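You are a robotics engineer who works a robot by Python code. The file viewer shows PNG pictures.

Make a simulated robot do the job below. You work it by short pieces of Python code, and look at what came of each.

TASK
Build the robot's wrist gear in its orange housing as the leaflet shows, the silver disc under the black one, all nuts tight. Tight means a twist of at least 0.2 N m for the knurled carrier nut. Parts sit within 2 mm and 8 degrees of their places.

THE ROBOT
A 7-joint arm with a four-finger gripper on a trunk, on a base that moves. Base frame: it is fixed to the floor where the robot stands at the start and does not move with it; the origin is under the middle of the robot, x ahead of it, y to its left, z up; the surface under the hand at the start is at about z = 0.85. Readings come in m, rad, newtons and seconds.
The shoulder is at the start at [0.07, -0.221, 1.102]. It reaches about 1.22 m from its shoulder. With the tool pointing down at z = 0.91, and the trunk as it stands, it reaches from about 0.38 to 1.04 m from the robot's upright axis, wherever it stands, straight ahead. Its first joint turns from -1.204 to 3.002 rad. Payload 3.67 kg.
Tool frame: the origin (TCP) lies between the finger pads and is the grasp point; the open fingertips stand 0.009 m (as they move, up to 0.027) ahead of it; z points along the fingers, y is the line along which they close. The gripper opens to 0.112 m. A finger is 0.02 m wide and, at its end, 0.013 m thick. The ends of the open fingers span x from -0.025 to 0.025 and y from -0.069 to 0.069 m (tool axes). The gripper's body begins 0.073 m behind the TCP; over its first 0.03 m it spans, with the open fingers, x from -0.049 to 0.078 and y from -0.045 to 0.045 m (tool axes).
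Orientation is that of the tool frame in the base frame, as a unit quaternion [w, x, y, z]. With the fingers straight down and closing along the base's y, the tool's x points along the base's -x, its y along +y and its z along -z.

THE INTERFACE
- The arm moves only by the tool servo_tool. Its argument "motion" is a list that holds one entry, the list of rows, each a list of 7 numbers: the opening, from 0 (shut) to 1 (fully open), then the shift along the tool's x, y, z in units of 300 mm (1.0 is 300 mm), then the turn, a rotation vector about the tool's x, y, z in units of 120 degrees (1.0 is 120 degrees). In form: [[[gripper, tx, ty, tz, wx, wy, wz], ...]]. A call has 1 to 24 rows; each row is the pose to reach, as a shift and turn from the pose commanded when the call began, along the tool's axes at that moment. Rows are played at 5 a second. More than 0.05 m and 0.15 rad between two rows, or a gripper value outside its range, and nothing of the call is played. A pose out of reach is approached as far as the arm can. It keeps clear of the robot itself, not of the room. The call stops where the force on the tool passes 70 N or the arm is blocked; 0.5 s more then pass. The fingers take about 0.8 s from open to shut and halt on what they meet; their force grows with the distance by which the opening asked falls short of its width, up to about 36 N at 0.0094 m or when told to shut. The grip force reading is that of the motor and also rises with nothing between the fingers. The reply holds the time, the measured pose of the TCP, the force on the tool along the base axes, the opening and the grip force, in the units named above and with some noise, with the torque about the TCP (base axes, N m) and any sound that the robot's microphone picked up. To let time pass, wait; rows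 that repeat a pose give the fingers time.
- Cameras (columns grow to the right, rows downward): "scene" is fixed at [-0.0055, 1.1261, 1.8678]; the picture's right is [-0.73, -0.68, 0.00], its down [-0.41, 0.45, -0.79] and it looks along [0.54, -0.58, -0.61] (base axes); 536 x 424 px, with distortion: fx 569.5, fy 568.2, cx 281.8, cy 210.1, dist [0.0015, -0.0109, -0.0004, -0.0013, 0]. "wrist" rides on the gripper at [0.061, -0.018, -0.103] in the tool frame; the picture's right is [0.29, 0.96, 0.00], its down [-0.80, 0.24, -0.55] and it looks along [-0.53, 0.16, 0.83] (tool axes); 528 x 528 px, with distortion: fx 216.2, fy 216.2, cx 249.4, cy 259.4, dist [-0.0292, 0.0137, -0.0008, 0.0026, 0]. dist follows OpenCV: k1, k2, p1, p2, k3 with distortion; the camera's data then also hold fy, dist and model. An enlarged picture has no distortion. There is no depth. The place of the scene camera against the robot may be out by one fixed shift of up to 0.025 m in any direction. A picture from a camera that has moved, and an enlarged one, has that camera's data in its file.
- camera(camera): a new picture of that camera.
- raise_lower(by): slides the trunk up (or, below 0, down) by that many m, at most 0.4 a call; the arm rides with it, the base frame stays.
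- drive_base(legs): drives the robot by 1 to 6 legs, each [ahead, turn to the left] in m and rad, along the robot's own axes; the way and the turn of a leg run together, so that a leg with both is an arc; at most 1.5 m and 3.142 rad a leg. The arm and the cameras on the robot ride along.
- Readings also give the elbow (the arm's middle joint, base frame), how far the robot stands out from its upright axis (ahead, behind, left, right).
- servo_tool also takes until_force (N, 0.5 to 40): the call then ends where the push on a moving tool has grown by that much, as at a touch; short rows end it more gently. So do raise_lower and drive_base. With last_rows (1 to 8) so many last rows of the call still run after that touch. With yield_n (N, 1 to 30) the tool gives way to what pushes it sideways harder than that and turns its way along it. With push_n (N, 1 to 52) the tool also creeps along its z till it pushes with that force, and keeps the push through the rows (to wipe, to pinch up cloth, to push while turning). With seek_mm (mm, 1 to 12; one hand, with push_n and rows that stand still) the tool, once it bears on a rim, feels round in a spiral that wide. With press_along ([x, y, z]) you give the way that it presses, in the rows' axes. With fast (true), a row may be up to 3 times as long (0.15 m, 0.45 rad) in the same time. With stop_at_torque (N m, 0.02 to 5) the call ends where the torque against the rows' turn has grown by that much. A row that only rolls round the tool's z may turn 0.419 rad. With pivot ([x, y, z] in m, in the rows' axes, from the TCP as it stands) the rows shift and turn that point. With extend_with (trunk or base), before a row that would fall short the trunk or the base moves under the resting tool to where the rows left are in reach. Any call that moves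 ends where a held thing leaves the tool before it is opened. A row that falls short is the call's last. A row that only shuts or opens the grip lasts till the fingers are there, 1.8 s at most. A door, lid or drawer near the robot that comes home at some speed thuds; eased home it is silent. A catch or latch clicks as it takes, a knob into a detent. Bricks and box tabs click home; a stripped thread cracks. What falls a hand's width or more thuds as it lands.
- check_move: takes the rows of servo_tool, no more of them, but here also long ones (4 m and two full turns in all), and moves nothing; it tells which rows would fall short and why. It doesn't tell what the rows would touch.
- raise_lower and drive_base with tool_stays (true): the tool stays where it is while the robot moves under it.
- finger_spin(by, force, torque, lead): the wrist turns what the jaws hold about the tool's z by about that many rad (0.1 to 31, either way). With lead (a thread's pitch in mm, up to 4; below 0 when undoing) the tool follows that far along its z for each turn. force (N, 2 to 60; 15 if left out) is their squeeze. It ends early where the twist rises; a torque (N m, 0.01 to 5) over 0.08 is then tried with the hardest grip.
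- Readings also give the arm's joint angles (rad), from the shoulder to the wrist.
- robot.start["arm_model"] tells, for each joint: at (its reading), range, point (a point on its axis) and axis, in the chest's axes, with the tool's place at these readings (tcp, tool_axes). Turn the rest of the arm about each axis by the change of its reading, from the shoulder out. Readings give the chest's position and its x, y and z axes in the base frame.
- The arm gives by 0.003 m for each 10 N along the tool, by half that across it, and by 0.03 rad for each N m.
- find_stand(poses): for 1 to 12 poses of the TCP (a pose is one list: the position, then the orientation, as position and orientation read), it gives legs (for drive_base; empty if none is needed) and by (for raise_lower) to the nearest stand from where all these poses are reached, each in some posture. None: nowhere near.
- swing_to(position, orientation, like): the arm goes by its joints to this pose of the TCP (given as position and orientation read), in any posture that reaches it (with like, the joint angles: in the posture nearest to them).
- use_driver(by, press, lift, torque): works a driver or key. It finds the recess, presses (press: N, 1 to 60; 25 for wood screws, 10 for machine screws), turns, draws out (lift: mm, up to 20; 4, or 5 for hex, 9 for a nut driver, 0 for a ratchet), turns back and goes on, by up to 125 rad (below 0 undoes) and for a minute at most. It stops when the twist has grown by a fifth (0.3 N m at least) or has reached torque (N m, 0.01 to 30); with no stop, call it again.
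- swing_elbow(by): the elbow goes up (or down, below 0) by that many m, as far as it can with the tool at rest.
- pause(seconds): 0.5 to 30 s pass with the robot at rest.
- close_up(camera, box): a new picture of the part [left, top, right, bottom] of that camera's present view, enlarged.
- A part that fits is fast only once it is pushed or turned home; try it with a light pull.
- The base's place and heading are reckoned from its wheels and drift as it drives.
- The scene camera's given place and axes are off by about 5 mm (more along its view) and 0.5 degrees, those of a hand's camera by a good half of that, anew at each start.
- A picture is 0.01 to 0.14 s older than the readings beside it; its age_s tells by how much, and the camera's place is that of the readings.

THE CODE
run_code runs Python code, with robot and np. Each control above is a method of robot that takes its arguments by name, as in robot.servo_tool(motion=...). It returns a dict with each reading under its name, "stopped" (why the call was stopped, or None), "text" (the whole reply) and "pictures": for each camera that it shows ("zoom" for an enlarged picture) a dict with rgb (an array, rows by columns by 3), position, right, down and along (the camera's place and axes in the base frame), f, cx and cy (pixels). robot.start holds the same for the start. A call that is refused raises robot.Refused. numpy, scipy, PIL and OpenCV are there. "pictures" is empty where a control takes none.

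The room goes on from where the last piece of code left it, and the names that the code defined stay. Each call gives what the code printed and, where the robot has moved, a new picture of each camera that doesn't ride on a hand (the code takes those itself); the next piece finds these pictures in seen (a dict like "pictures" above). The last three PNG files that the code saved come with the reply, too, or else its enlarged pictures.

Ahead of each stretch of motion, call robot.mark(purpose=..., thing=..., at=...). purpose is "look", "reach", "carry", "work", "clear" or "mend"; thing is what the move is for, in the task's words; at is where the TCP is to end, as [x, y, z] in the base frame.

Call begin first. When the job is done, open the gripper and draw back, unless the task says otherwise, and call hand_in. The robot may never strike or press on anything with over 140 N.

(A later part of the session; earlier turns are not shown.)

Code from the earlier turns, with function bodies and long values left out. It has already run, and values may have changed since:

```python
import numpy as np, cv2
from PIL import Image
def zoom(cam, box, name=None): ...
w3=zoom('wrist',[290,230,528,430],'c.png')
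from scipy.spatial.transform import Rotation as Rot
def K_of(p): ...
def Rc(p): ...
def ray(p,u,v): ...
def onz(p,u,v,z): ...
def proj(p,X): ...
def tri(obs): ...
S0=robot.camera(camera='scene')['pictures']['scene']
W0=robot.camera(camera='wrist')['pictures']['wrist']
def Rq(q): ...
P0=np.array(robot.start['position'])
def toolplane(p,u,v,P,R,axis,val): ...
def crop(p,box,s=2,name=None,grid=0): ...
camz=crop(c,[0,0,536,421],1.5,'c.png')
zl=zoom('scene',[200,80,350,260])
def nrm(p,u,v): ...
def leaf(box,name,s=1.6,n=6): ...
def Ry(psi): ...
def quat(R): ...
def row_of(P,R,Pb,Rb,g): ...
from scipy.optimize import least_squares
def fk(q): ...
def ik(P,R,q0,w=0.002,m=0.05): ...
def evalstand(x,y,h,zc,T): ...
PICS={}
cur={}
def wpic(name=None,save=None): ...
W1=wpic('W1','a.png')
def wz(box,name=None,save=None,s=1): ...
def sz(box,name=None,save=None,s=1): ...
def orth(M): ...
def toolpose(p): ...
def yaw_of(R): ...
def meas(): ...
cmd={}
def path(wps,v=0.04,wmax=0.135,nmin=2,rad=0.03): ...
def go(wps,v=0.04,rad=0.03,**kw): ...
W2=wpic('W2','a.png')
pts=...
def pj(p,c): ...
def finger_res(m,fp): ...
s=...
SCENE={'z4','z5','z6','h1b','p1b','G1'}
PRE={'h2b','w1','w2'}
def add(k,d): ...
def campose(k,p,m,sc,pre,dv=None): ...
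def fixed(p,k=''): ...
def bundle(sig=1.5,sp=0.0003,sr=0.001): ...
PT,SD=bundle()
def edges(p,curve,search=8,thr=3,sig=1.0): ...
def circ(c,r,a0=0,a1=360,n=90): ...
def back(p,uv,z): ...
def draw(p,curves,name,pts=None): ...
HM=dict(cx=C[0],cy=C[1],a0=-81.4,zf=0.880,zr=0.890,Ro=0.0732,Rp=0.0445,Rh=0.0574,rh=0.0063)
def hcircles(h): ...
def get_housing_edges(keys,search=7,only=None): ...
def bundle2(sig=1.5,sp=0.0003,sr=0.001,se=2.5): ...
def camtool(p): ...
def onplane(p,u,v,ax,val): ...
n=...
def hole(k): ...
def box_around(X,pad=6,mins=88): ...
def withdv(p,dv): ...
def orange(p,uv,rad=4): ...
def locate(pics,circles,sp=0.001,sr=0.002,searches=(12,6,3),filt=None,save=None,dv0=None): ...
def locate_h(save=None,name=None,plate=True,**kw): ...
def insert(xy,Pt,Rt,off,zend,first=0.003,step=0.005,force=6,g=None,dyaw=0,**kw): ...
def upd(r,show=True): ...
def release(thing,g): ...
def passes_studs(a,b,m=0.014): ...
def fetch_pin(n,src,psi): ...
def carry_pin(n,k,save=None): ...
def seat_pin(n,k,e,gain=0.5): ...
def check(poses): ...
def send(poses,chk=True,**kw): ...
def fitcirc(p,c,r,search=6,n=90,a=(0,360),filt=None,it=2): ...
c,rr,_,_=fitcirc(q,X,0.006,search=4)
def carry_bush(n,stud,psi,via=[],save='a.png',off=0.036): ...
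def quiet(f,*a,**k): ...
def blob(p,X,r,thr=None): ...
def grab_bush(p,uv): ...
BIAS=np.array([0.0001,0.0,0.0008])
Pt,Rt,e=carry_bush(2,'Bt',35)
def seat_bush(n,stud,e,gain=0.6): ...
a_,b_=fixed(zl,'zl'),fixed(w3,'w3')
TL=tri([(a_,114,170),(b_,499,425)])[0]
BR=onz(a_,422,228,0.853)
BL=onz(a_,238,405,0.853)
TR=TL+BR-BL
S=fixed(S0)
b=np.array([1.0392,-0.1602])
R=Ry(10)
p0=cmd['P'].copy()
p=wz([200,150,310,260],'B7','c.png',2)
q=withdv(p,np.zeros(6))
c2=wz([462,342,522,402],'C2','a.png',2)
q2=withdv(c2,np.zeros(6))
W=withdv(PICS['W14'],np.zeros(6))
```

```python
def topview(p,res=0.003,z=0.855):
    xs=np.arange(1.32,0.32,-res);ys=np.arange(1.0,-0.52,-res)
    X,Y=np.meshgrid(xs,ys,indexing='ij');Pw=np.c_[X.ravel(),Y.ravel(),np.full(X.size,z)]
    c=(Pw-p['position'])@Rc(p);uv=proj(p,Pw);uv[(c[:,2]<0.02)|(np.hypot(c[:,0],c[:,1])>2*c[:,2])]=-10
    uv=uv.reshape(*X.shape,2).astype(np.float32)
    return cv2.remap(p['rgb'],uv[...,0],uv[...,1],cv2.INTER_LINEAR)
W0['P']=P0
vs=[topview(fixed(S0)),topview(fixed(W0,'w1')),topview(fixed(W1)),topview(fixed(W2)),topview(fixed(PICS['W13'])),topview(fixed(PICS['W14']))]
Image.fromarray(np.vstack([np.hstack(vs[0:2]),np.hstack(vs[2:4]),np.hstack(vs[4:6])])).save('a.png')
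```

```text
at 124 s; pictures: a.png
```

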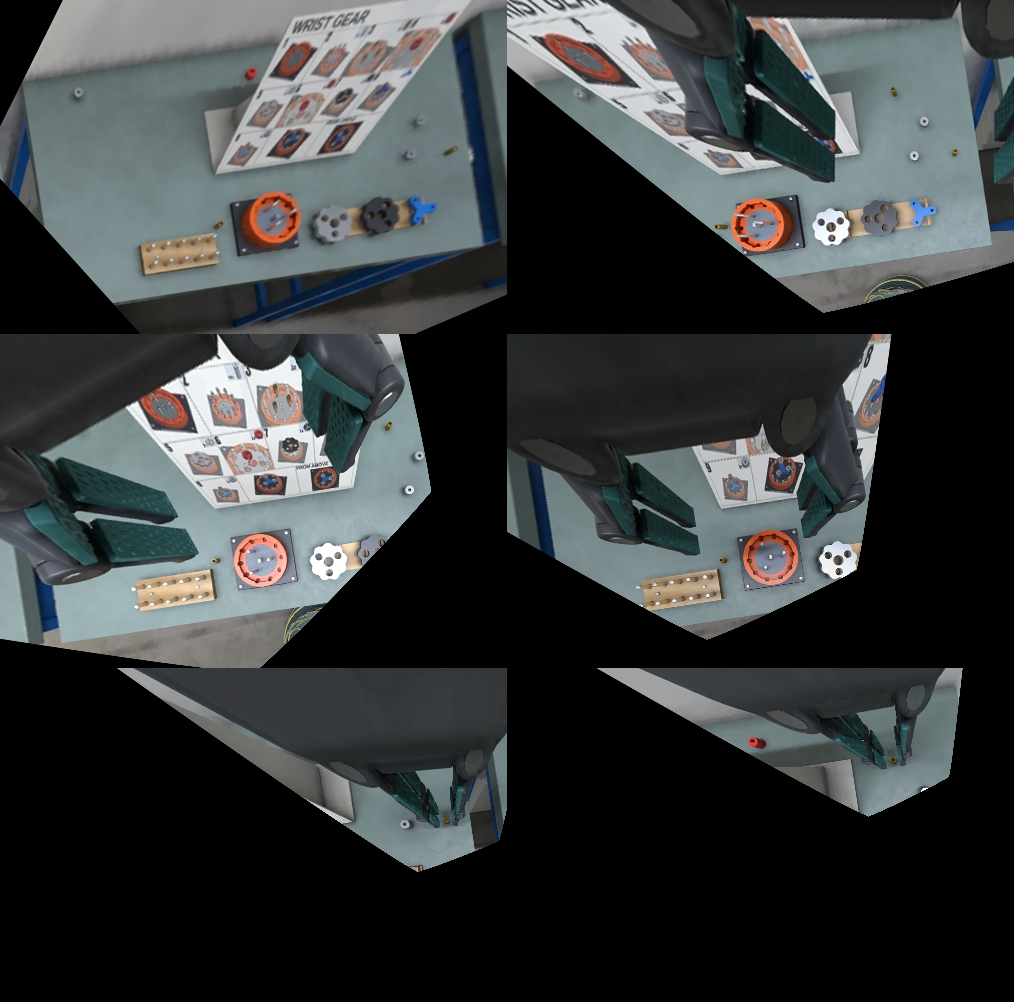

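```python
def grab_bush(p,uv,psi):
    zt=(cur['P'][2]+cur['mP'][2]+cmd['P'][2])/3+0.0006
    X=onplane(camtool(p),*uv,2,zt-0.8715);d=cmd['R']@np.array([X[0],X[1],0])-np.r_[cur['mR'][:2,2],0]*(0.025-X[2]);print('   offset mm',d*1e3)
    t=np.r_[cmd['P'][:2]+d[:2]*0.7,cmd['P'][2]-(zt-0.8875)];y0=yaw_of(cmd['R']);R=Ry(psi)
    ps=[(t+[0,0,dz],Ry(y0+(psi-y0)*f_),0.028) for dz,f_ in [(0.025,0.25),(0.015,0.58),(0.006,0.88),(0.001,1),(0,1)]]+[(t,R,g_) for g_ in [0.018,0.013,0.009,0.005]]
    r=send(ps);assert 0.006<r['gripper_width']<0.011
grab_bush(PICS['B7'],(451,691),-14)
wpic('W15','a.png')
Image.fromarray(topview(fixed(PICS['W15']),0.0015)[:330,500:]).save('b.png')
```

```text
offset mm [2.4405 0.4429 0.    ]
t=126.4 P=[ 1.0392 -0.1596  0.8871] F=[0.0, -0.1, -0.3] T=[-0.03, -0.02, 0.01] w=0.0083 ff=19.4 stop=
    ['mean force: [-0.13, -0.01, 0.15]']
   meas [ 1.0408 -0.1586  0.888 ] yaw -14.13 tilt [-0.0048  0.0023] | cmd [ 1.0409 -0.1599  0.8869] q [2.248, 0.583, -0.07, 1.189, -0.353, -0.995, 0.447]
at 126 s; pictures: scene, a.png, b.png
```

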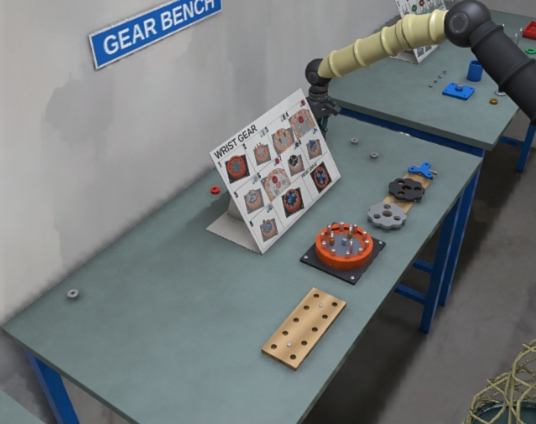

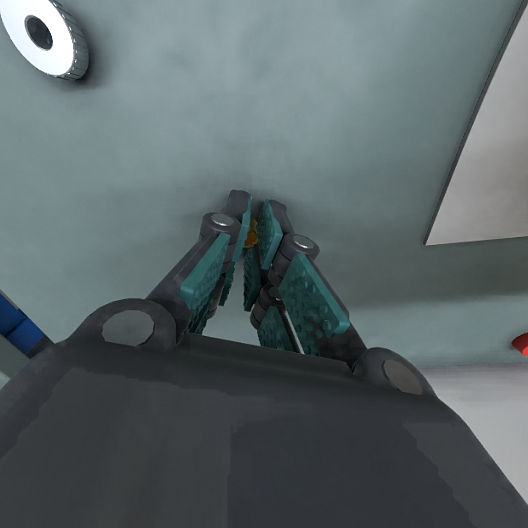

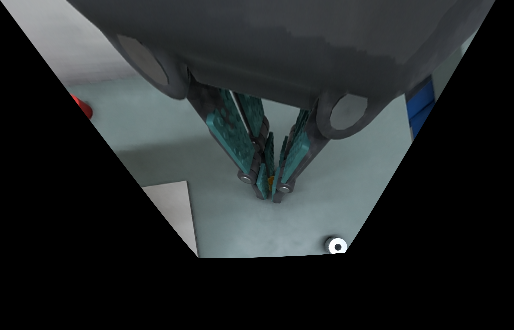

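```python
c3=wz([478,320,528,370],'C3','c.png',2);q3=withdv(c3,np.zeros(6))
wz([0,0,110,110],'NB1',None,2)
W=withdv(PICS['W15'],np.zeros(6));print(onz(W,522,345,0.8565),onz(W,440,366,0.8515),onz(W,525,364,0.8515))
Pt,Rt,e=carry_bush(3,'Ct',25,via=[([0.86,-0.175,0.995],Ry(3))])
```

```text
[1.1592 0.1235 0.8565] [1.2093 0.0714 0.8515] [1.1995 0.162  0.8515]
t=131.0 P=[0.6126 0.2197 0.9651] F=[-0.4, 0.3, 0.0] T=[0.01, 0.01, 0.01] w=0.008 ff=18.3 stop=
   meas [0.615  0.2211 0.9658] yaw 24.69 tilt [-0.0026 -0.0001] | cmd [0.6147 0.2211 0.9639] q [2.637, 0.099, 0.307, 2.032, -0.372, -0.684, 0.606]
   locate: inliers 197 / 201 dv [-0.19 -0.28 -0.04 -0.19 -0.24 -0.04] P [0.6148 0.2208 0.9657] yaw 24.68 tilt [-0.0024 -0.0003]
   tip true-cmd mm [ 0.   -0.31  1.83]
at 131 s; pictures: scene, c.png, a.png, b.png
```

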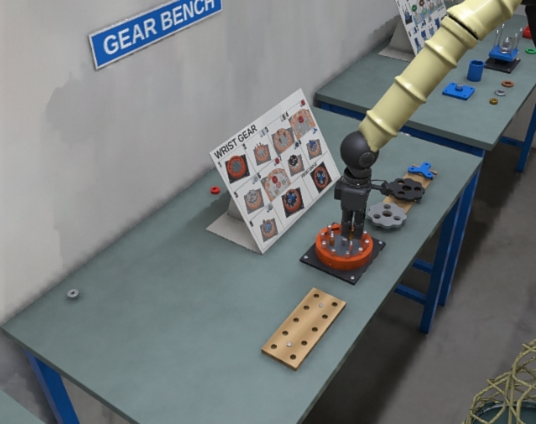

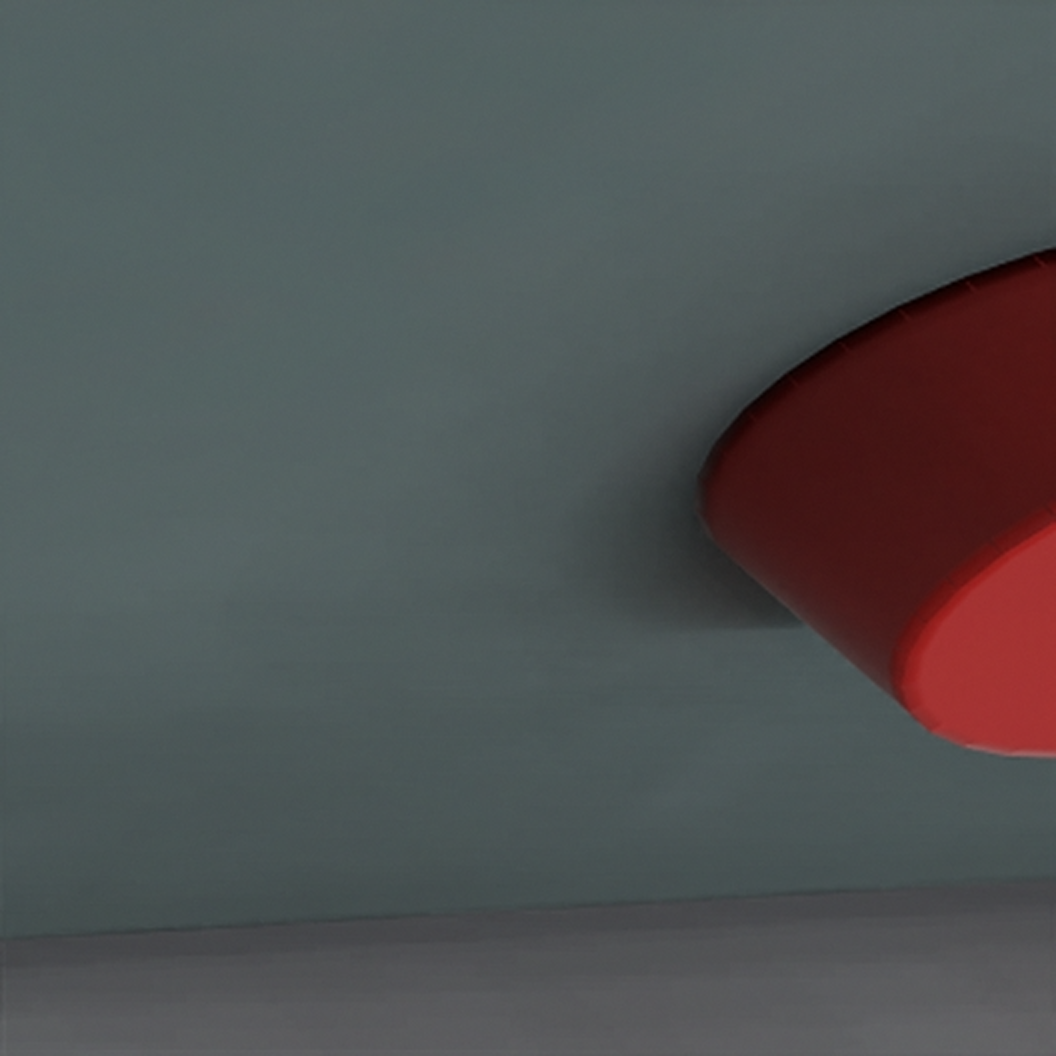

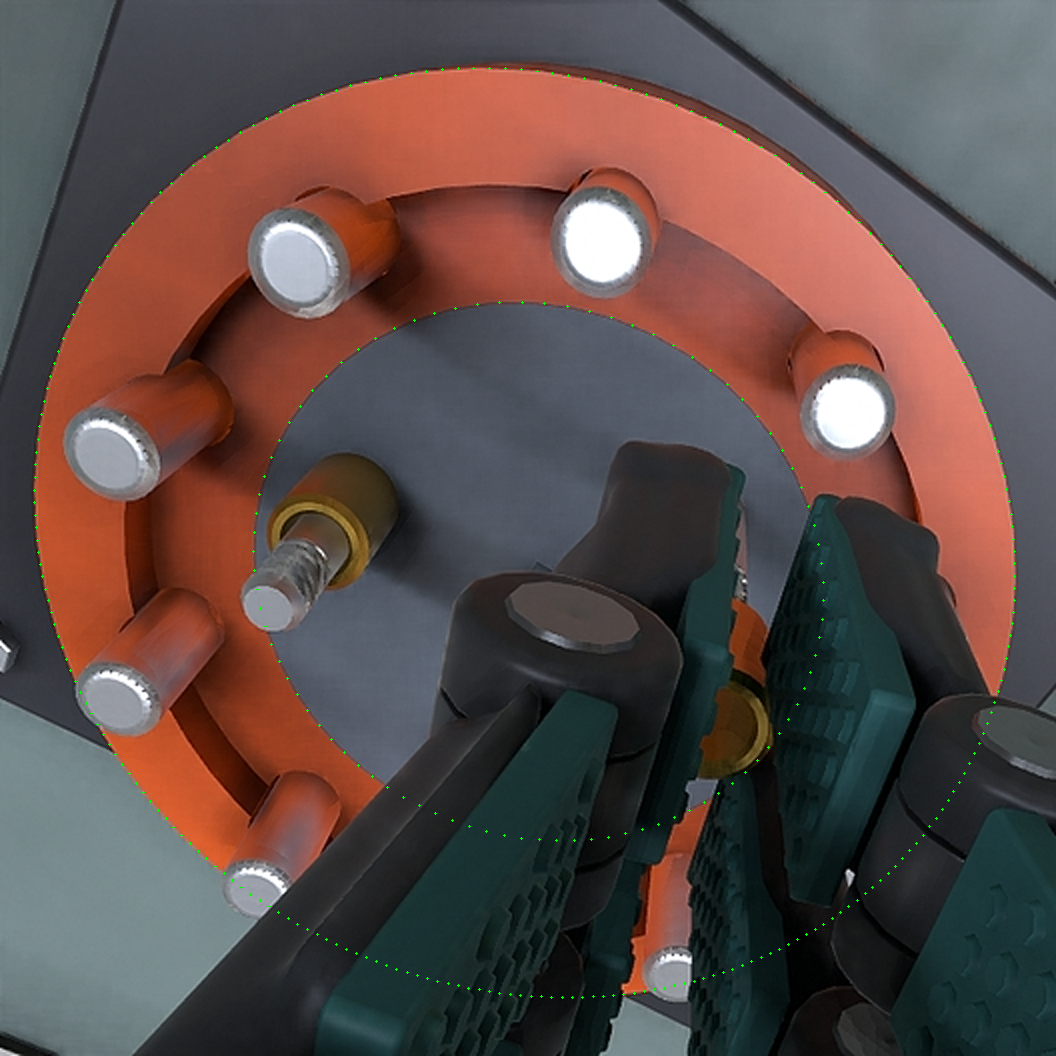

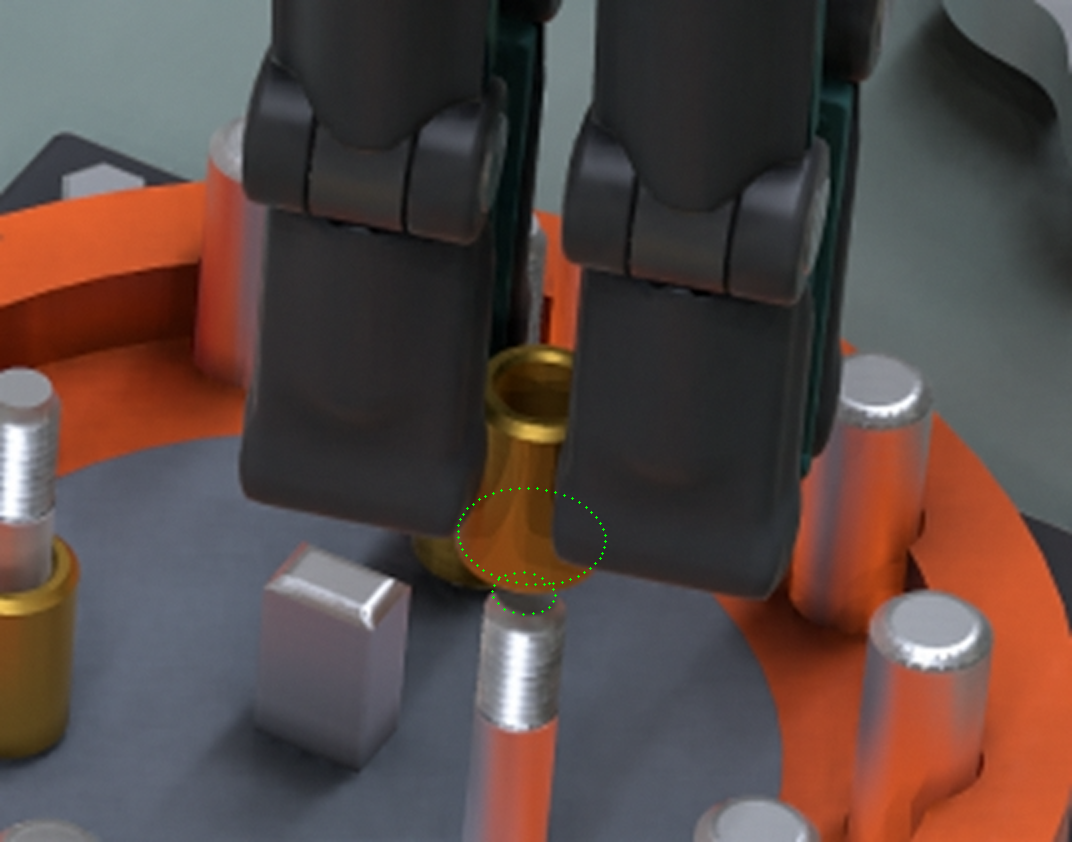

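```python
r,Pt,Rt=seat_bush(3,'Ct',e)
assert not r['stopped']
release('brass bush 3',0.02)
SCENE.add('camz');PICS['camz']=camz
qs=fixed(camz,'camz');q2=withdv(PICS['C2'],np.zeros(6))
# cam 1: rectangle corners
A=[(316,301),(364,273),(391,290),(345,318)]
for z in [0.8605,0.8615]:
    print([onz(qs,*a,z)[:2] for a in A]);print([onz(q2,*a,z)[:2] for a in [(428,601),(536,550),(633,588),(527,637)]])
c,rr,m,n=fitcirc(qs,onz(qs,366,302,0.8615),0.0135,search=8);print(c,rr,m,n)
c_,rr,m,n=fitcirc(q2,onz(q2,570,572,0.8615),0.0135,search=12);print(c_,rr,m,n)
print(tri([(qs,366,302),(q2,570,572)]))
q3=withdv(PICS['C3'],np.zeros(6))
pts=np.array([onz(q3,*a,0.8615)[:2] for a in [(1050,522),(960,590),(905,680),(940,733),(1030,757)]]);s=least_squares(lambda x:np.linalg.norm(pts-x,axis=1)-0.0138,[1.165,0.135]);print('cam2',s.x,s.fun)
```

```text
t=133.1 P=[0.6134 0.2208 0.9455] F=[1.4, -3.5, -0.5] T=[-0.1, -0.02, -0.01] w=0.008 ff=17.8 stop=stopped in row 8: the force on the tool changed by as much as was asked; the commanded pos
   meas [0.6142 0.2219 0.9451] yaw 24.65 tilt [-0.0023 -0.0028] | cmd [0.6148 0.2213 0.9453] q [2.609, 0.086, 0.297, 2.039, -0.374, -0.648, 0.609]
   locate: inliers 190 / 193 dv [-0.06 -0.44  0.79 -0.08 -0.82 -0.06] P [0.6142 0.2214 0.9459] yaw 24.65 tilt [-0.0015 -0.0029]
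   off mm [-0.6857  0.2274]
Traceback (most recent call last):
  File "code54", line 3, in <module>
    assert not r['stopped']
           ^^^^^^^^^^^^^^^^
AssertionError
at 133 s; pictures: scene, 335_zoom.png
```

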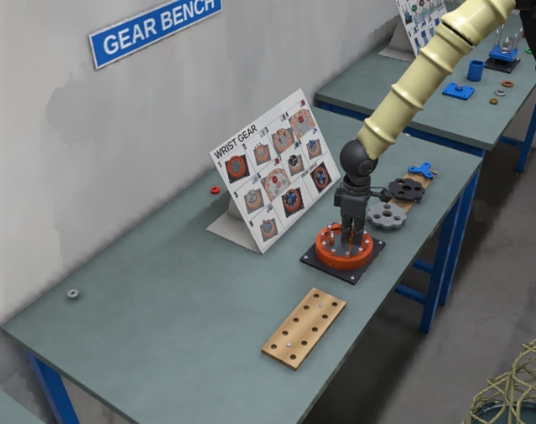

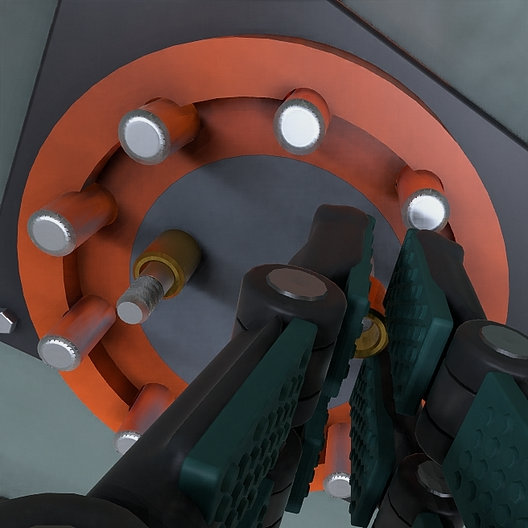

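```python
t=np.r_[cmd['P'][:2]+[0.0004,-0.0007],0]
r=send([(t+[0,0,z],cmd['R'],cmd['g']) for z in [0.9435,0.94,0.936]],until_force=9)
assert not r['stopped']
release('brass bush 3',0.02)
SCENE.add('camz');PICS['camz']=camz
qs=fixed(camz,'camz');q2=withdv(PICS['C2'],np.zeros(6))
A=[(316,301),(364,273),(391,290),(345,318)]
for z in [0.8605,0.8615]:
    print([onz(qs,*a,z)[:2] for a in A]);print([onz(q2,*a,z)[:2] for a in [(428,601),(536,550),(633,588),(527,637)]])
c,rr,m,n=fitcirc(qs,onz(qs,366,302,0.8615),0.0135,search=8);print(c,rr,m,n)
c_,rr,m,n=fitcirc(q2,onz(q2,570,572,0.8615),0.0135,search=12);print(c_,rr,m,n)
print(tri([(qs,366,302),(q2,570,572)]))
q3=withdv(PICS['C3'],np.zeros(6))
pts=np.array([onz(q3,*a,0.8615)[:2] for a in [(1050,522),(960,590),(905,680),(940,733),(1030,757)]]);s=least_squares(lambda x:np.linalg.norm(pts-x,axis=1)-0.0138,[1.165,0.135]);print('cam2',s.x,s.fun)
sz([311,216,379,276],None,'b.png',2)
```

```text
t=134.0 P=[0.6132 0.2211 0.9367] F=[-0.8, -2.2, -0.1] T=[-0.07, 0.03, 0.01] w=0.008 ff=17.6 stop=
   meas [0.614  0.2218 0.936 ] yaw 24.60 tilt [-0.0013 -0.0029] | cmd [0.6152 0.2206 0.936 ] q [2.597, 0.08, 0.293, 2.04, -0.377, -0.63, 0.609]
t=135.2 P=[0.6136 0.2209 0.9363] F=[0.1, 0.0, -0.1] T=[0.04, 0.01, -0.04] w=0.0204 ff=0.0 stop=
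    ['mean force: [-0.17, -0.18, -0.27]']
   meas [0.6142 0.221  0.9362] yaw 25.15 tilt [-0.0035 -0.0038] | cmd [0.6152 0.2206 0.936 ] q [2.595, 0.084, 0.293, 2.04, -0.38, -0.63, 0.602]
[array([1.1035, 0.2559]), array([1.1034, 0.2436]), array([1.0955, 0.2439]), array([1.0953, 0.2559])]
[array([1.1034, 0.2443]), array([1.0949, 0.2444]), array([1.0948, 0.257 ]), array([1.1032, 0.2568])]
[array([1.1024, 0.2567]), array([1.1023, 0.2445]), array([1.0944, 0.2448]), array([1.0943, 0.2567])]
[array([1.1027, 0.2416]), array([1.0942, 0.2418]), array([1.0941, 0.2542]), array([1.1025, 0.2541])]
[1.0955 0.2508 0.8615] 0.013881128959267075 0.07110807926954607 89
[1.0954 0.2479 0.8615] 0.013864160858918109 0.03209995238714902 87
(array([1.0957, 0.25  , 0.8607]), [0.00017649436799233132, 0.0001764943679923227])
cam2 [1.1564 0.1329] [ 0.0002 -0.0001 -0.0001 -0.0001  0.0002]
at 135 s; pictures: scene, b.png
```

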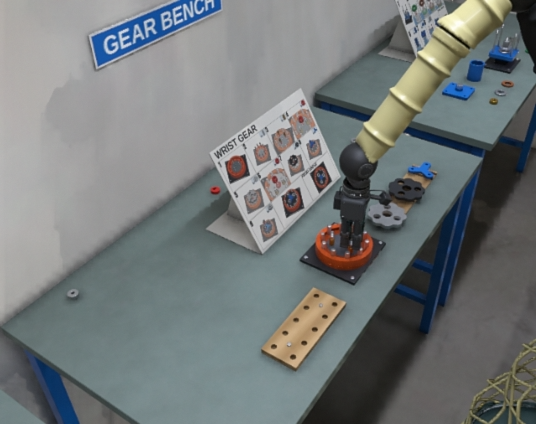

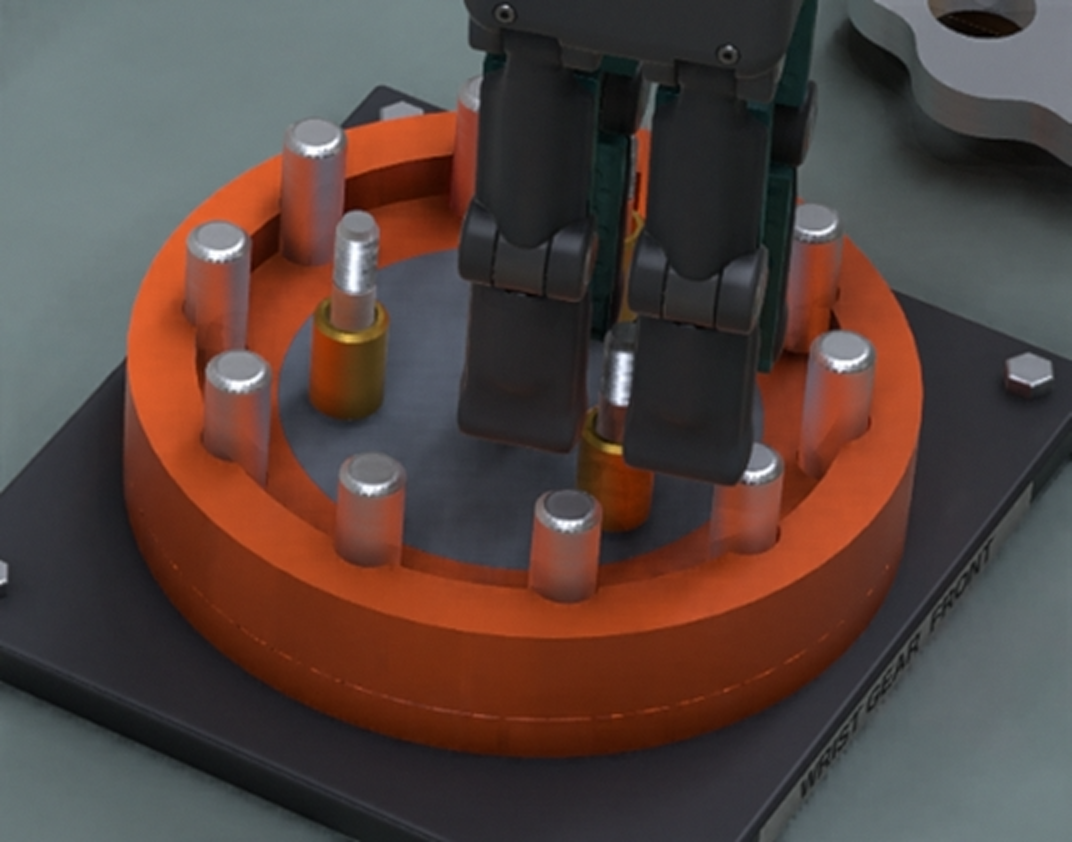

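```python
nb=np.array([np.cos(np.radians(8.7)),np.sin(np.radians(8.7)),0])
W=withdv(PICS['W13'],np.zeros(6))
Image.fromarray(cv2.resize(PICS['W13']['rgb'][150:330,40:200],None,fx=4,fy=4,interpolation=cv2.INTER_CUBIC)).save('a.png')
Image.fromarray(cv2.resize(W0['rgb'][190:350,120:220],None,fx=4,fy=4,interpolation=cv2.INTER_CUBIC)).save('b.png')
for uv in [(80,195),(155,210)]:print(onz(W,*uv,0),onz(W,*uv,0)@nb)
Wf=fixed(W0,'w1')
for uv in [(152,220),(167,222)]:print(onz(Wf,*uv,0),onz(Wf,*uv,0)@nb)
sz([280,60,380,140],None,'c.png',2)
def evalstand(x,y,h,zc,T,q0=np.array([2.5,0.1,0.2,1.9,-0.2,-0.7,0.3])):
    Rb=Rot.from_euler('z',h,degrees=True).as_matrix();o=np.array([x,y,zc])
    for k,(P,ps) in T.items():
        q,e=ik(Rb.T@(np.array(P)-o),Rb.T@Ry(ps),q0,m=0.01)
        pts=fk(q)[2]@Rb.T+o;fa=pts[3]-pts[5]
        print(f'  {k:8s} e={e:.4f} q={np.round(q,2)} elbow={np.round(pts[3],2)} incl={np.degrees(np.arcsin(fa[2]/np.linalg.norm(fa))):.0f}')
T={'hous':([0.645,0.21,0.91],39),'housUp':([0.645,0.21,0.99],39),'studC':([0.615,0.221,0.99],39),'disc':([0.675,0.03,0.89],10),'discUp':([0.665,0.06,0.96],10),'blackUp':([0.70,-0.12,0.96],10),'cam1':([1.104,0.235,0.878],-60),'cam2':([1.139,0.13,0.878],9),'over':([1.1,0.2,1.17],0)}
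for d,zc in [(0.11,1.35),(0.13,1.35),(0.13,1.39)]:
    print(d,zc);evalstand(d*np.cos(0.517),d*np.sin(0.517),29.6,zc,T)
```

```text
[ 1.3791 -1.0111  0.    ] 1.2102771947952922
[ 1.3232 -0.6605  0.    ] 1.2080725250282172
[ 1.3434 -0.754   0.    ] 1.2138920745640709
[ 1.3303 -0.6562  0.    ] 1.215761404313199
0.11 1.35
  hous     e=0.0000 q=[ 2.17 -0.14  0.1   2.16 -0.25 -0.01  0.26] elbow=[0.61 0.18 1.61] incl=85
  housUp   e=0.0000 q=[ 2.34 -0.1   0.14  2.22 -0.27 -0.12  0.27] elbow=[0.58 0.14 1.68] incl=79
  studC    e=0.0000 q=[ 2.35 -0.15  0.17  2.25 -0.24 -0.09  0.3 ] elbow=[0.56 0.16 1.69] incl=81
  disc     e=0.0000 q=[ 2.13  0.15 -0.12  2.26 -0.15  0.14  0.3 ] elbow=[0.7  0.05 1.59] incl=86
  discUp   e=0.0000 q=[ 2.29  0.09 -0.09  2.33 -0.14  0.05  0.35] elbow=[0.65 0.06 1.66] incl=88
  blackUp  e=0.0000 q=[ 2.36  0.4  -0.39  2.32 -0.35  0.04  0.14] elbow=[ 0.68 -0.11  1.66] incl=88
  cam1     e=0.0000 q=[ 1.72  0.11 -0.08  0.87  0.08 -0.85  1.39] elbow=[0.74 0.1  1.39] incl=37
  cam2     e=0.0000 q=[ 1.72  0.32  0.11  0.87 -0.2  -0.86  0.2 ] elbow=[0.77 0.   1.39] incl=37
  over     e=0.0000 q=[ 2.16  0.21  0.03  1.11 -0.17 -1.05  0.44] elbow=[0.71 0.02 1.6 ] incl=26
0.13 1.35
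  hous     e=0.0000 q=[ 2.18 -0.16  0.1   2.2  -0.23  0.03  0.25] elbow=[0.63 0.2  1.61] incl=87
  housUp   e=0.0000 q=[ 2.35 -0.11  0.14  2.26 -0.26 -0.08  0.27] elbow=[0.59 0.15 1.69] incl=81
  studC    e=0.0000 q=[ 2.36 -0.16  0.18  2.3  -0.22 -0.05  0.3 ] elbow=[0.57 0.17 1.69] incl=83
  disc     e=0.0000 q=[ 2.13  0.15 -0.13  2.3  -0.15  0.19  0.29] elbow=[0.72 0.06 1.59] incl=84
  discUp   e=0.0000 q=[ 2.29  0.09 -0.09  2.37 -0.13  0.09  0.34] elbow=[0.67 0.07 1.66] incl=89
  blackUp  e=0.0000 q=[ 2.36  0.4  -0.41  2.36 -0.36  0.08  0.13] elbow=[ 0.7  -0.11  1.66] incl=88
  cam1     e=0.0000 q=[ 1.76  0.1  -0.1   0.97  0.11 -0.79  1.37] elbow=[0.76 0.11 1.41] incl=40
  cam2     e=0.0000 q=[ 1.76  0.33  0.09  0.97 -0.21 -0.8   0.2 ] elbow=[0.79 0.01 1.41] incl=40
  over     e=0.0000 q=[ 2.2   0.22  0.02  1.19 -0.17 -1.    0.44] elbow=[0.71 0.02 1.62] incl=28
0.13 1.39
  hous     e=0.0000 q=[ 2.09 -0.17  0.08  2.16 -0.22  0.08  0.25] elbow=[0.64 0.22 1.61] incl=89
  housUp   e=0.0000 q=[ 2.26 -0.13  0.12  2.23 -0.25 -0.02  0.26] elbow=[0.61 0.18 1.69] incl=84
  studC    e=0.0000 q=[ 2.27 -0.19  0.15  2.27 -0.21  0.01  0.29] elbow=[0.59 0.2  1.69] incl=86
  disc     e=0.0000 q=[ 2.03  0.16 -0.11  2.25 -0.14  0.23  0.29] elbow=[0.74 0.07 1.59] incl=81
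  discUp   e=0.0000 q=[ 2.19  0.09 -0.09  2.33 -0.12  0.15  0.34] elbow=[0.69 0.08 1.66] incl=86
  blackUp  e=0.0000 q=[ 2.26  0.42 -0.38  2.32 -0.34  0.14  0.12] elbow=[ 0.73 -0.1   1.66] incl=86
  cam1     e=0.0000 q=[ 1.69  0.1  -0.08  0.91  0.1  -0.78  1.38] elbow=[0.76 0.11 1.41] incl=41
  cam2     e=0.0000 q=[ 1.69  0.32  0.11  0.91 -0.21 -0.79  0.2 ] elbow=[0.79 0.01 1.41] incl=41
  over     e=0.0000 q=[ 2.15  0.22  0.02  1.2  -0.17 -0.96  0.44] elbow=[0.72 0.03 1.64] incl=31
at 135 s; pictures: a.png, b.png, c.png
```

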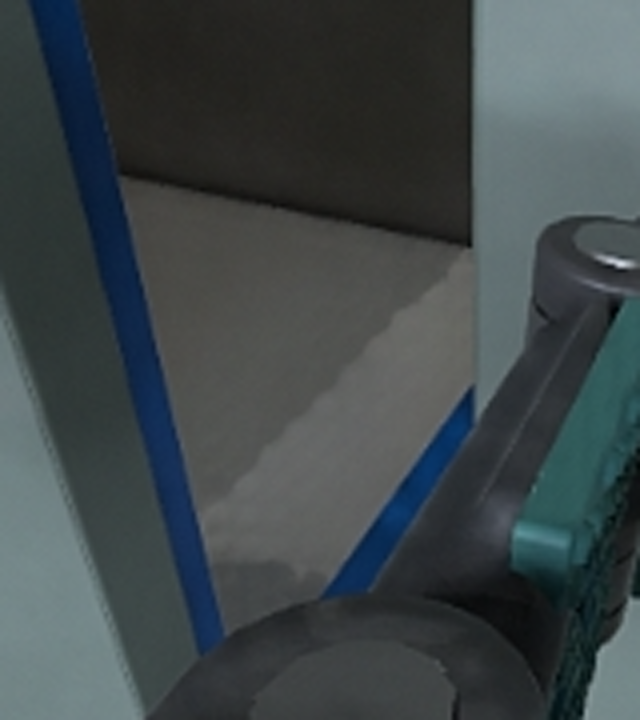

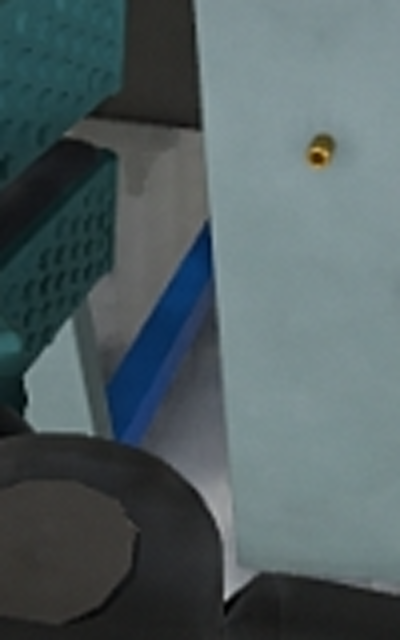

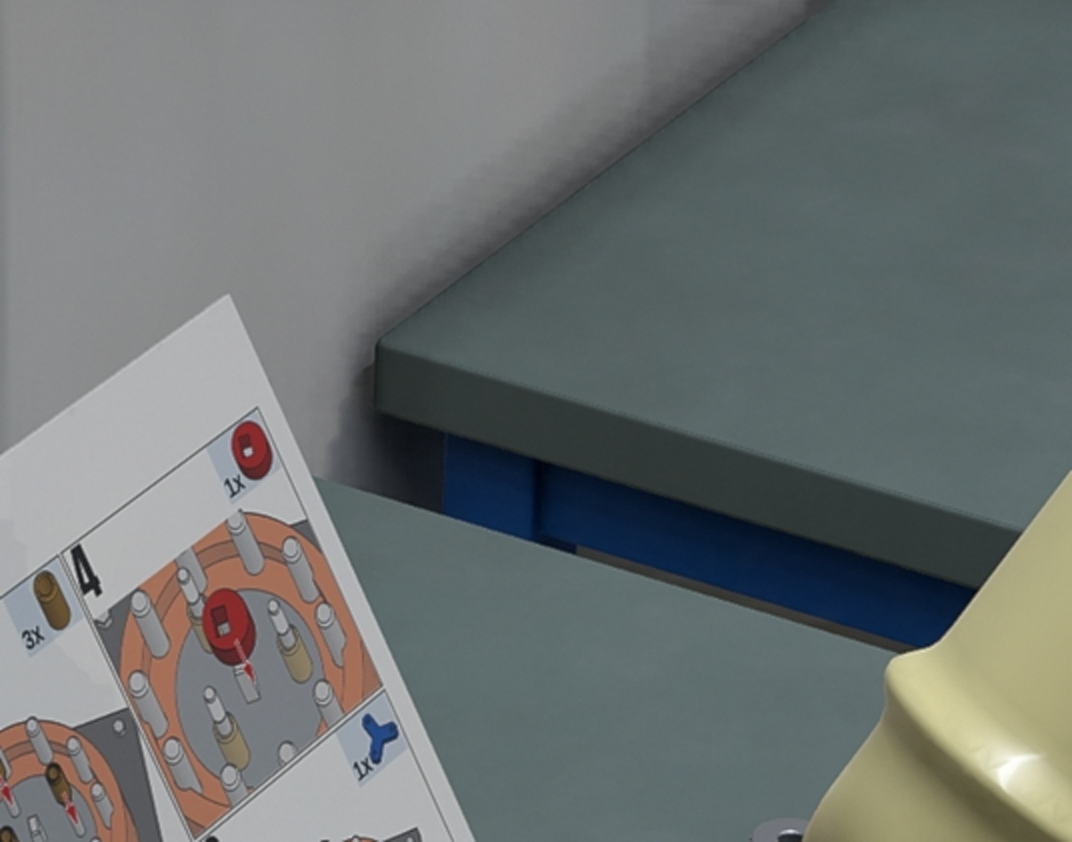

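```python
robot.mark(purpose='reach',thing='red cam 1',at=[1.104,0.235,0.878])
r=upd(robot.raise_lower(by=0.18))
r=upd(robot.drive_base(legs=[[0.115,0]]));print(r['text'])
cur['mP'],cur['mR']=meas();print(cur['mP'],yaw_of(cur['mR']))
wpic('W16','a.png')
Pt,Rt,dv=locate_h('b.png','H16',sp=0.005,sr=0.003,searches=(30,14,6,3))
```

```text
t=138.0 P=[0.6131 0.2197 1.1144] F=[0.0, -0.8, -0.5] T=[-0.02, 0.0, -0.02] w=0.0204 ff=0.0 stop=
t=139.8 P=[0.713  0.2783 1.1162] F=[0.2, 0.4, -0.2] T=[0.0, 0.0, -0.01] w=0.0204 ff=0.0 stop=
time_s: 139.8
position: [0.713, 0.2783, 1.1162]
orientation: [-0.002, -0.218, 0.976, -0.002]
wrist_force: [0.2, 0.4, -0.2]
wrist_torque: [0.0, 0.0, -0.01]
gripper_width: 0.0204
finger_force: 0.0
joint angles: [2.595, 0.084, 0.293, 2.039, -0.38, -0.63, 0.602]
elbow: [0.5475, 0.0189, 1.7078]
trunk travel left (down, up): [-0.729, 0.111]
robot x, y, heading: [0.1006, 0.0576, 0.52]
stands out: [0.713, 0.28, 0.3, 0.327]
chest position: [0.1005, 0.0561, 1.2808]
chest axes: [[0.8688, 0.4951, 0.0005], [-0.4951, 0.8688, 0.0002], [-0.0003, -0.0004, 1.0]]
[0.7155 0.2795 1.1159] 25.275748370788463
   locate: inliers 299 / 299 dv [-1.57 -1.31  0.73 -0.63  0.2  -0.01] P [0.7139 0.2781 1.1166] yaw 25.28 tilt [-0.0015 -0.0019]
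at 140 s; pictures: scene, a.png, b.png
```

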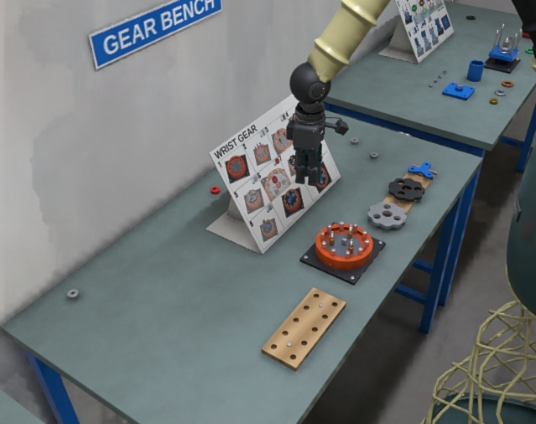

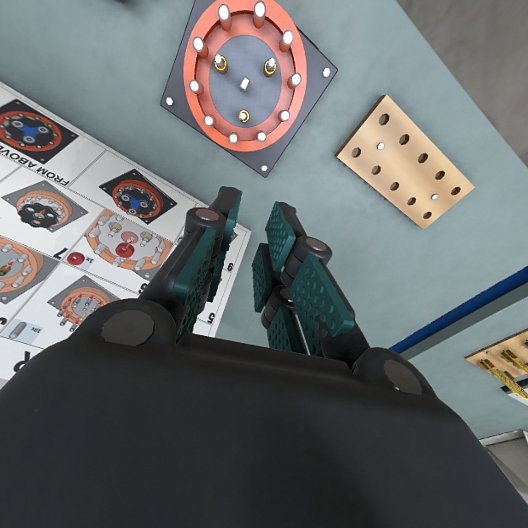

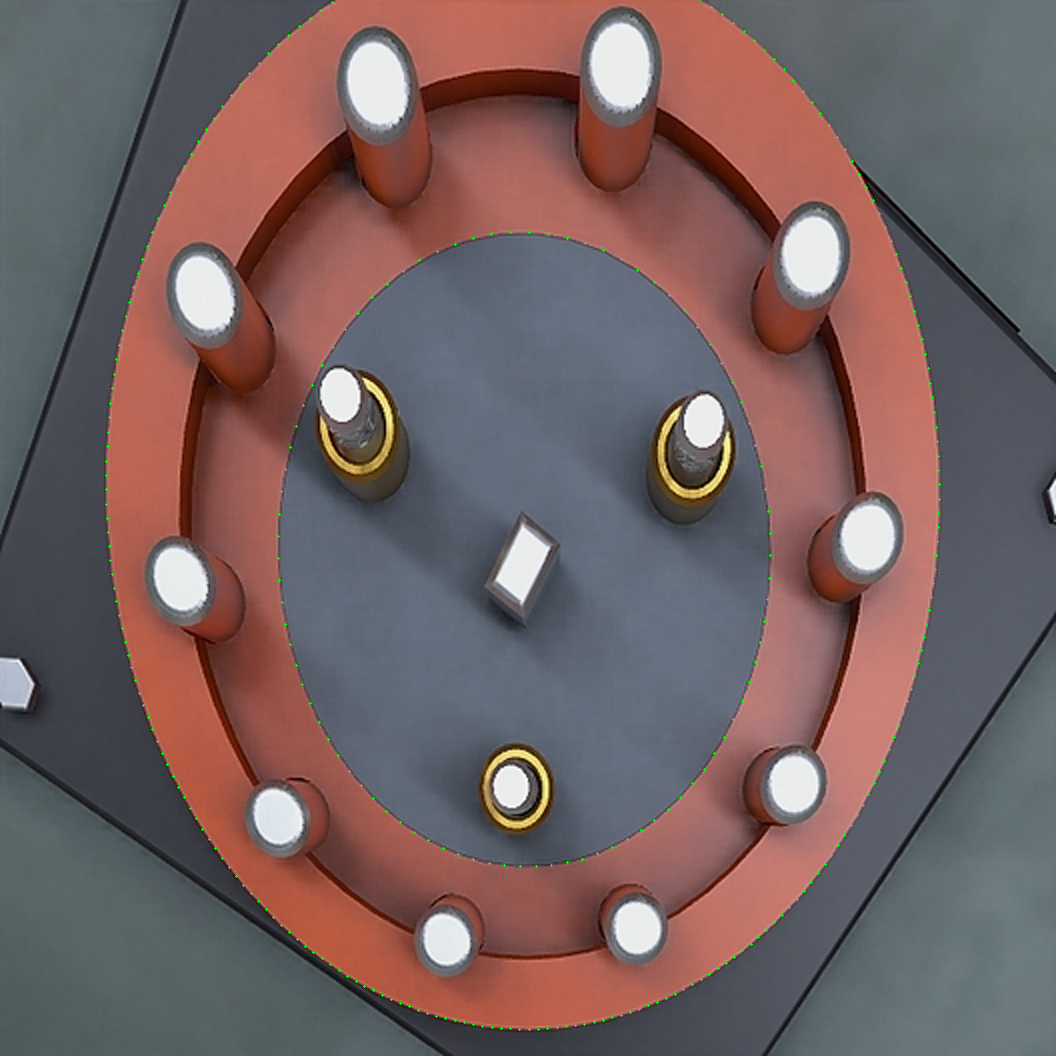

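```python
def hcirc2(plate=True,studs=('At','Bt','Ct')):
    hc=hcircles(HM);o={'rim':hc['rim'][:4]+(240,)}
    if plate:o['plate']=hc['plate']
    for s_ in studs:o[s_]=(PT[s_],0.00292,0,360,24)
    return o
def locate_h(save=None,name=None,plate=True,studs=('At','Bt','Ct'),**kw):
    hc=hcirc2(plate,studs)
    p=wz(box_around(np.r_[circ(*hc['rim'])[:,0],[PT[s_] for s_ in ('At','Bt','Ct')]]),name,None,2);cur['hp']=p
    return locate([p],hc,filt=lambda p,uv,n:orange(p,uv) if n in('rim','plate') else bright(p,uv),save=save,**kw)
def bright(p,uv,rad=4):
    m=cv2.dilate((p['rgb'].min(2)>110).astype(np.uint8),np.ones((2*rad+1,2*rad+1),np.uint8));i=np.clip(np.round(uv).astype(int),0,[m.shape[1]-1,m.shape[0]-1]);return m[i[:,1],i[:,0]]>0
Pt,Rt,dv=locate_h(None,'H16',sp=0.005,sr=0.005,searches=(8,4,3),dv0=dv)
q=withdv(PICS['H16'],dv)
pk=wz([360,125,455,220],None,'a.png',1);qk=withdv(pk,dv);print(proj(qk,PT['rb1']),proj(qk,PT['rb2']))
# shaft top flat
ps_=wz([225,63,265,103],None,'b.png',2);qs_=withdv(ps_,dv)
m=(ps_['rgb'].min(2)>215).astype(np.uint8);n,lab=cv2.connectedComponents(m);c=proj(qs_,PT['sh'])[0].astype(int);yy,xx=np.nonzero(lab==lab[c[1],c[0]])
Y=back(qs_,np.c_[xx,yy],0.8999)[:,:2];rc=cv2.minAreaRect(((Y-Y.mean(0))*1e5).astype(np.float32));print(Y.mean(0),rc,HM['cx'],HM['cy'])
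for k in range(10):
    b_=blob(q,np.r_[hole(k),0.908],0.0045)
    if b_:print(k,np.round((b_[1][:2]-hole(k))*1e3,2),np.round(b_[2]*1e3,2))
```

```text
locate: inliers 364 / 371 dv [-1.56 -1.33  0.71 -0.79  0.06 -0.76] P [0.7139 0.2781 1.1166] yaw 25.23 tilt [-0.0014 -0.002 ]
[[116.0145 116.2075]] [[416.3302 397.1749]]
[0.6445 0.2096] ((13.50244140625, 1.50250244140625), (882.4825439453125, 540.422607421875), 8.256046295166016) 0.6445931503970962 0.20943362171731486
1 [-0.46  0.18] [4.04 4.39]
2 [-0.44  0.32] [4.1  4.34]
3 [-0.29  0.02] [4.09 4.35]
4 [-0.5  0.1] [4.06 4.39]
5 [-0.13 -0.13] [4.05 4.48]
6 [0.35 0.18] [4.06 4.5 ]
7 [0.26 0.34] [4.06 4.46]
at 140 s; pictures: a.png, b.png
```

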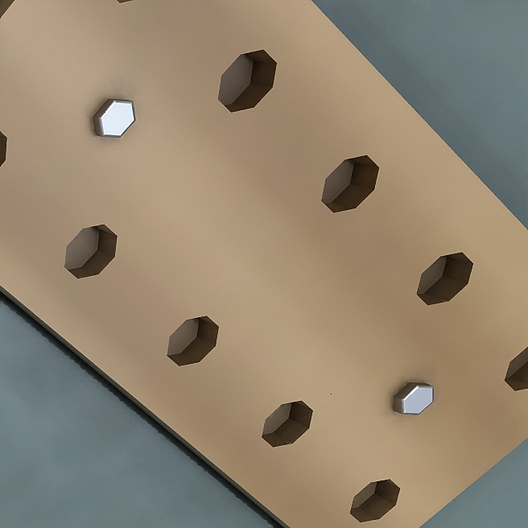

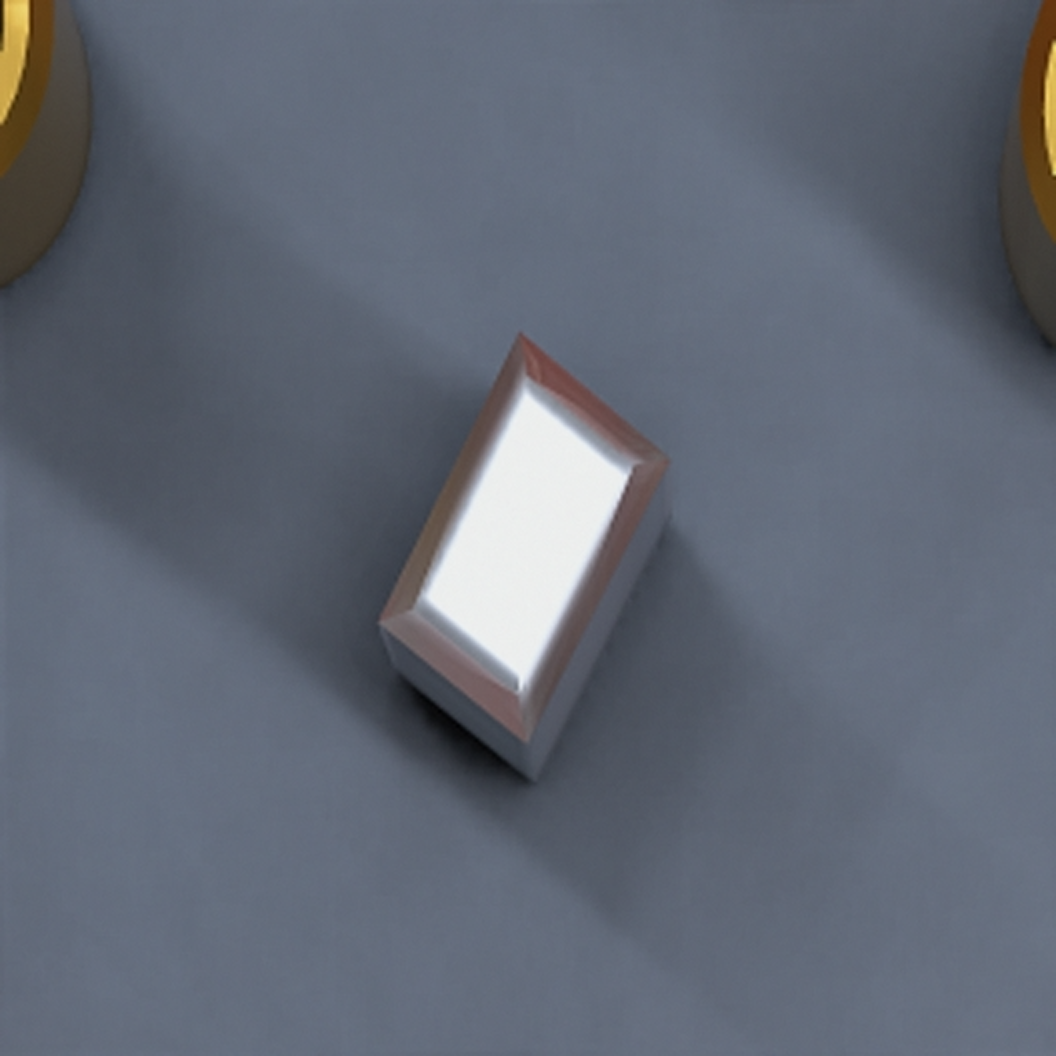

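```python
cmd['P']=np.array([0.7145,0.278,1.1157]);cmd['R']=Ry(25.2)
robot.mark(purpose='reach',thing='red cam 1',at=[1.09,0.2,1.165])
r=go([([0.85,0.25,1.175],Ry(16),0.045),([1.09,0.2,1.168],Ry(0),0.08)],v=0.042,rad=0.08);print(r['elbow'],r['trunk travel left (down, up)'])
wpic('W17','a.png')
pa=wz(box_around(np.array([[1.1564,0.1329,0.8607]]),mins=50),'CB1','b.png',1)
pb=wz(box_around(np.array([[1.0957,0.25,0.8607]]),mins=50),'CA1','c.png',1)
```

```text
t=143.0 P=[1.0893 0.2012 1.1663] F=[-0.3, 0.3, 0.7] T=[0.0, 0.02, -0.01] w=0.0796 ff=0.1 stop=
   meas [1.0903 0.2013 1.1656] yaw -0.17 tilt [-0.0067 -0.0028] | cmd [1.09  0.2   1.168] q [2.246, 0.265, 0.122, 1.143, -0.288, -1.127, 0.518]
[0.697, -0.0082, 1.5662] [-0.729, 0.111]
at 143 s; pictures: scene, a.png, b.png, c.png
```

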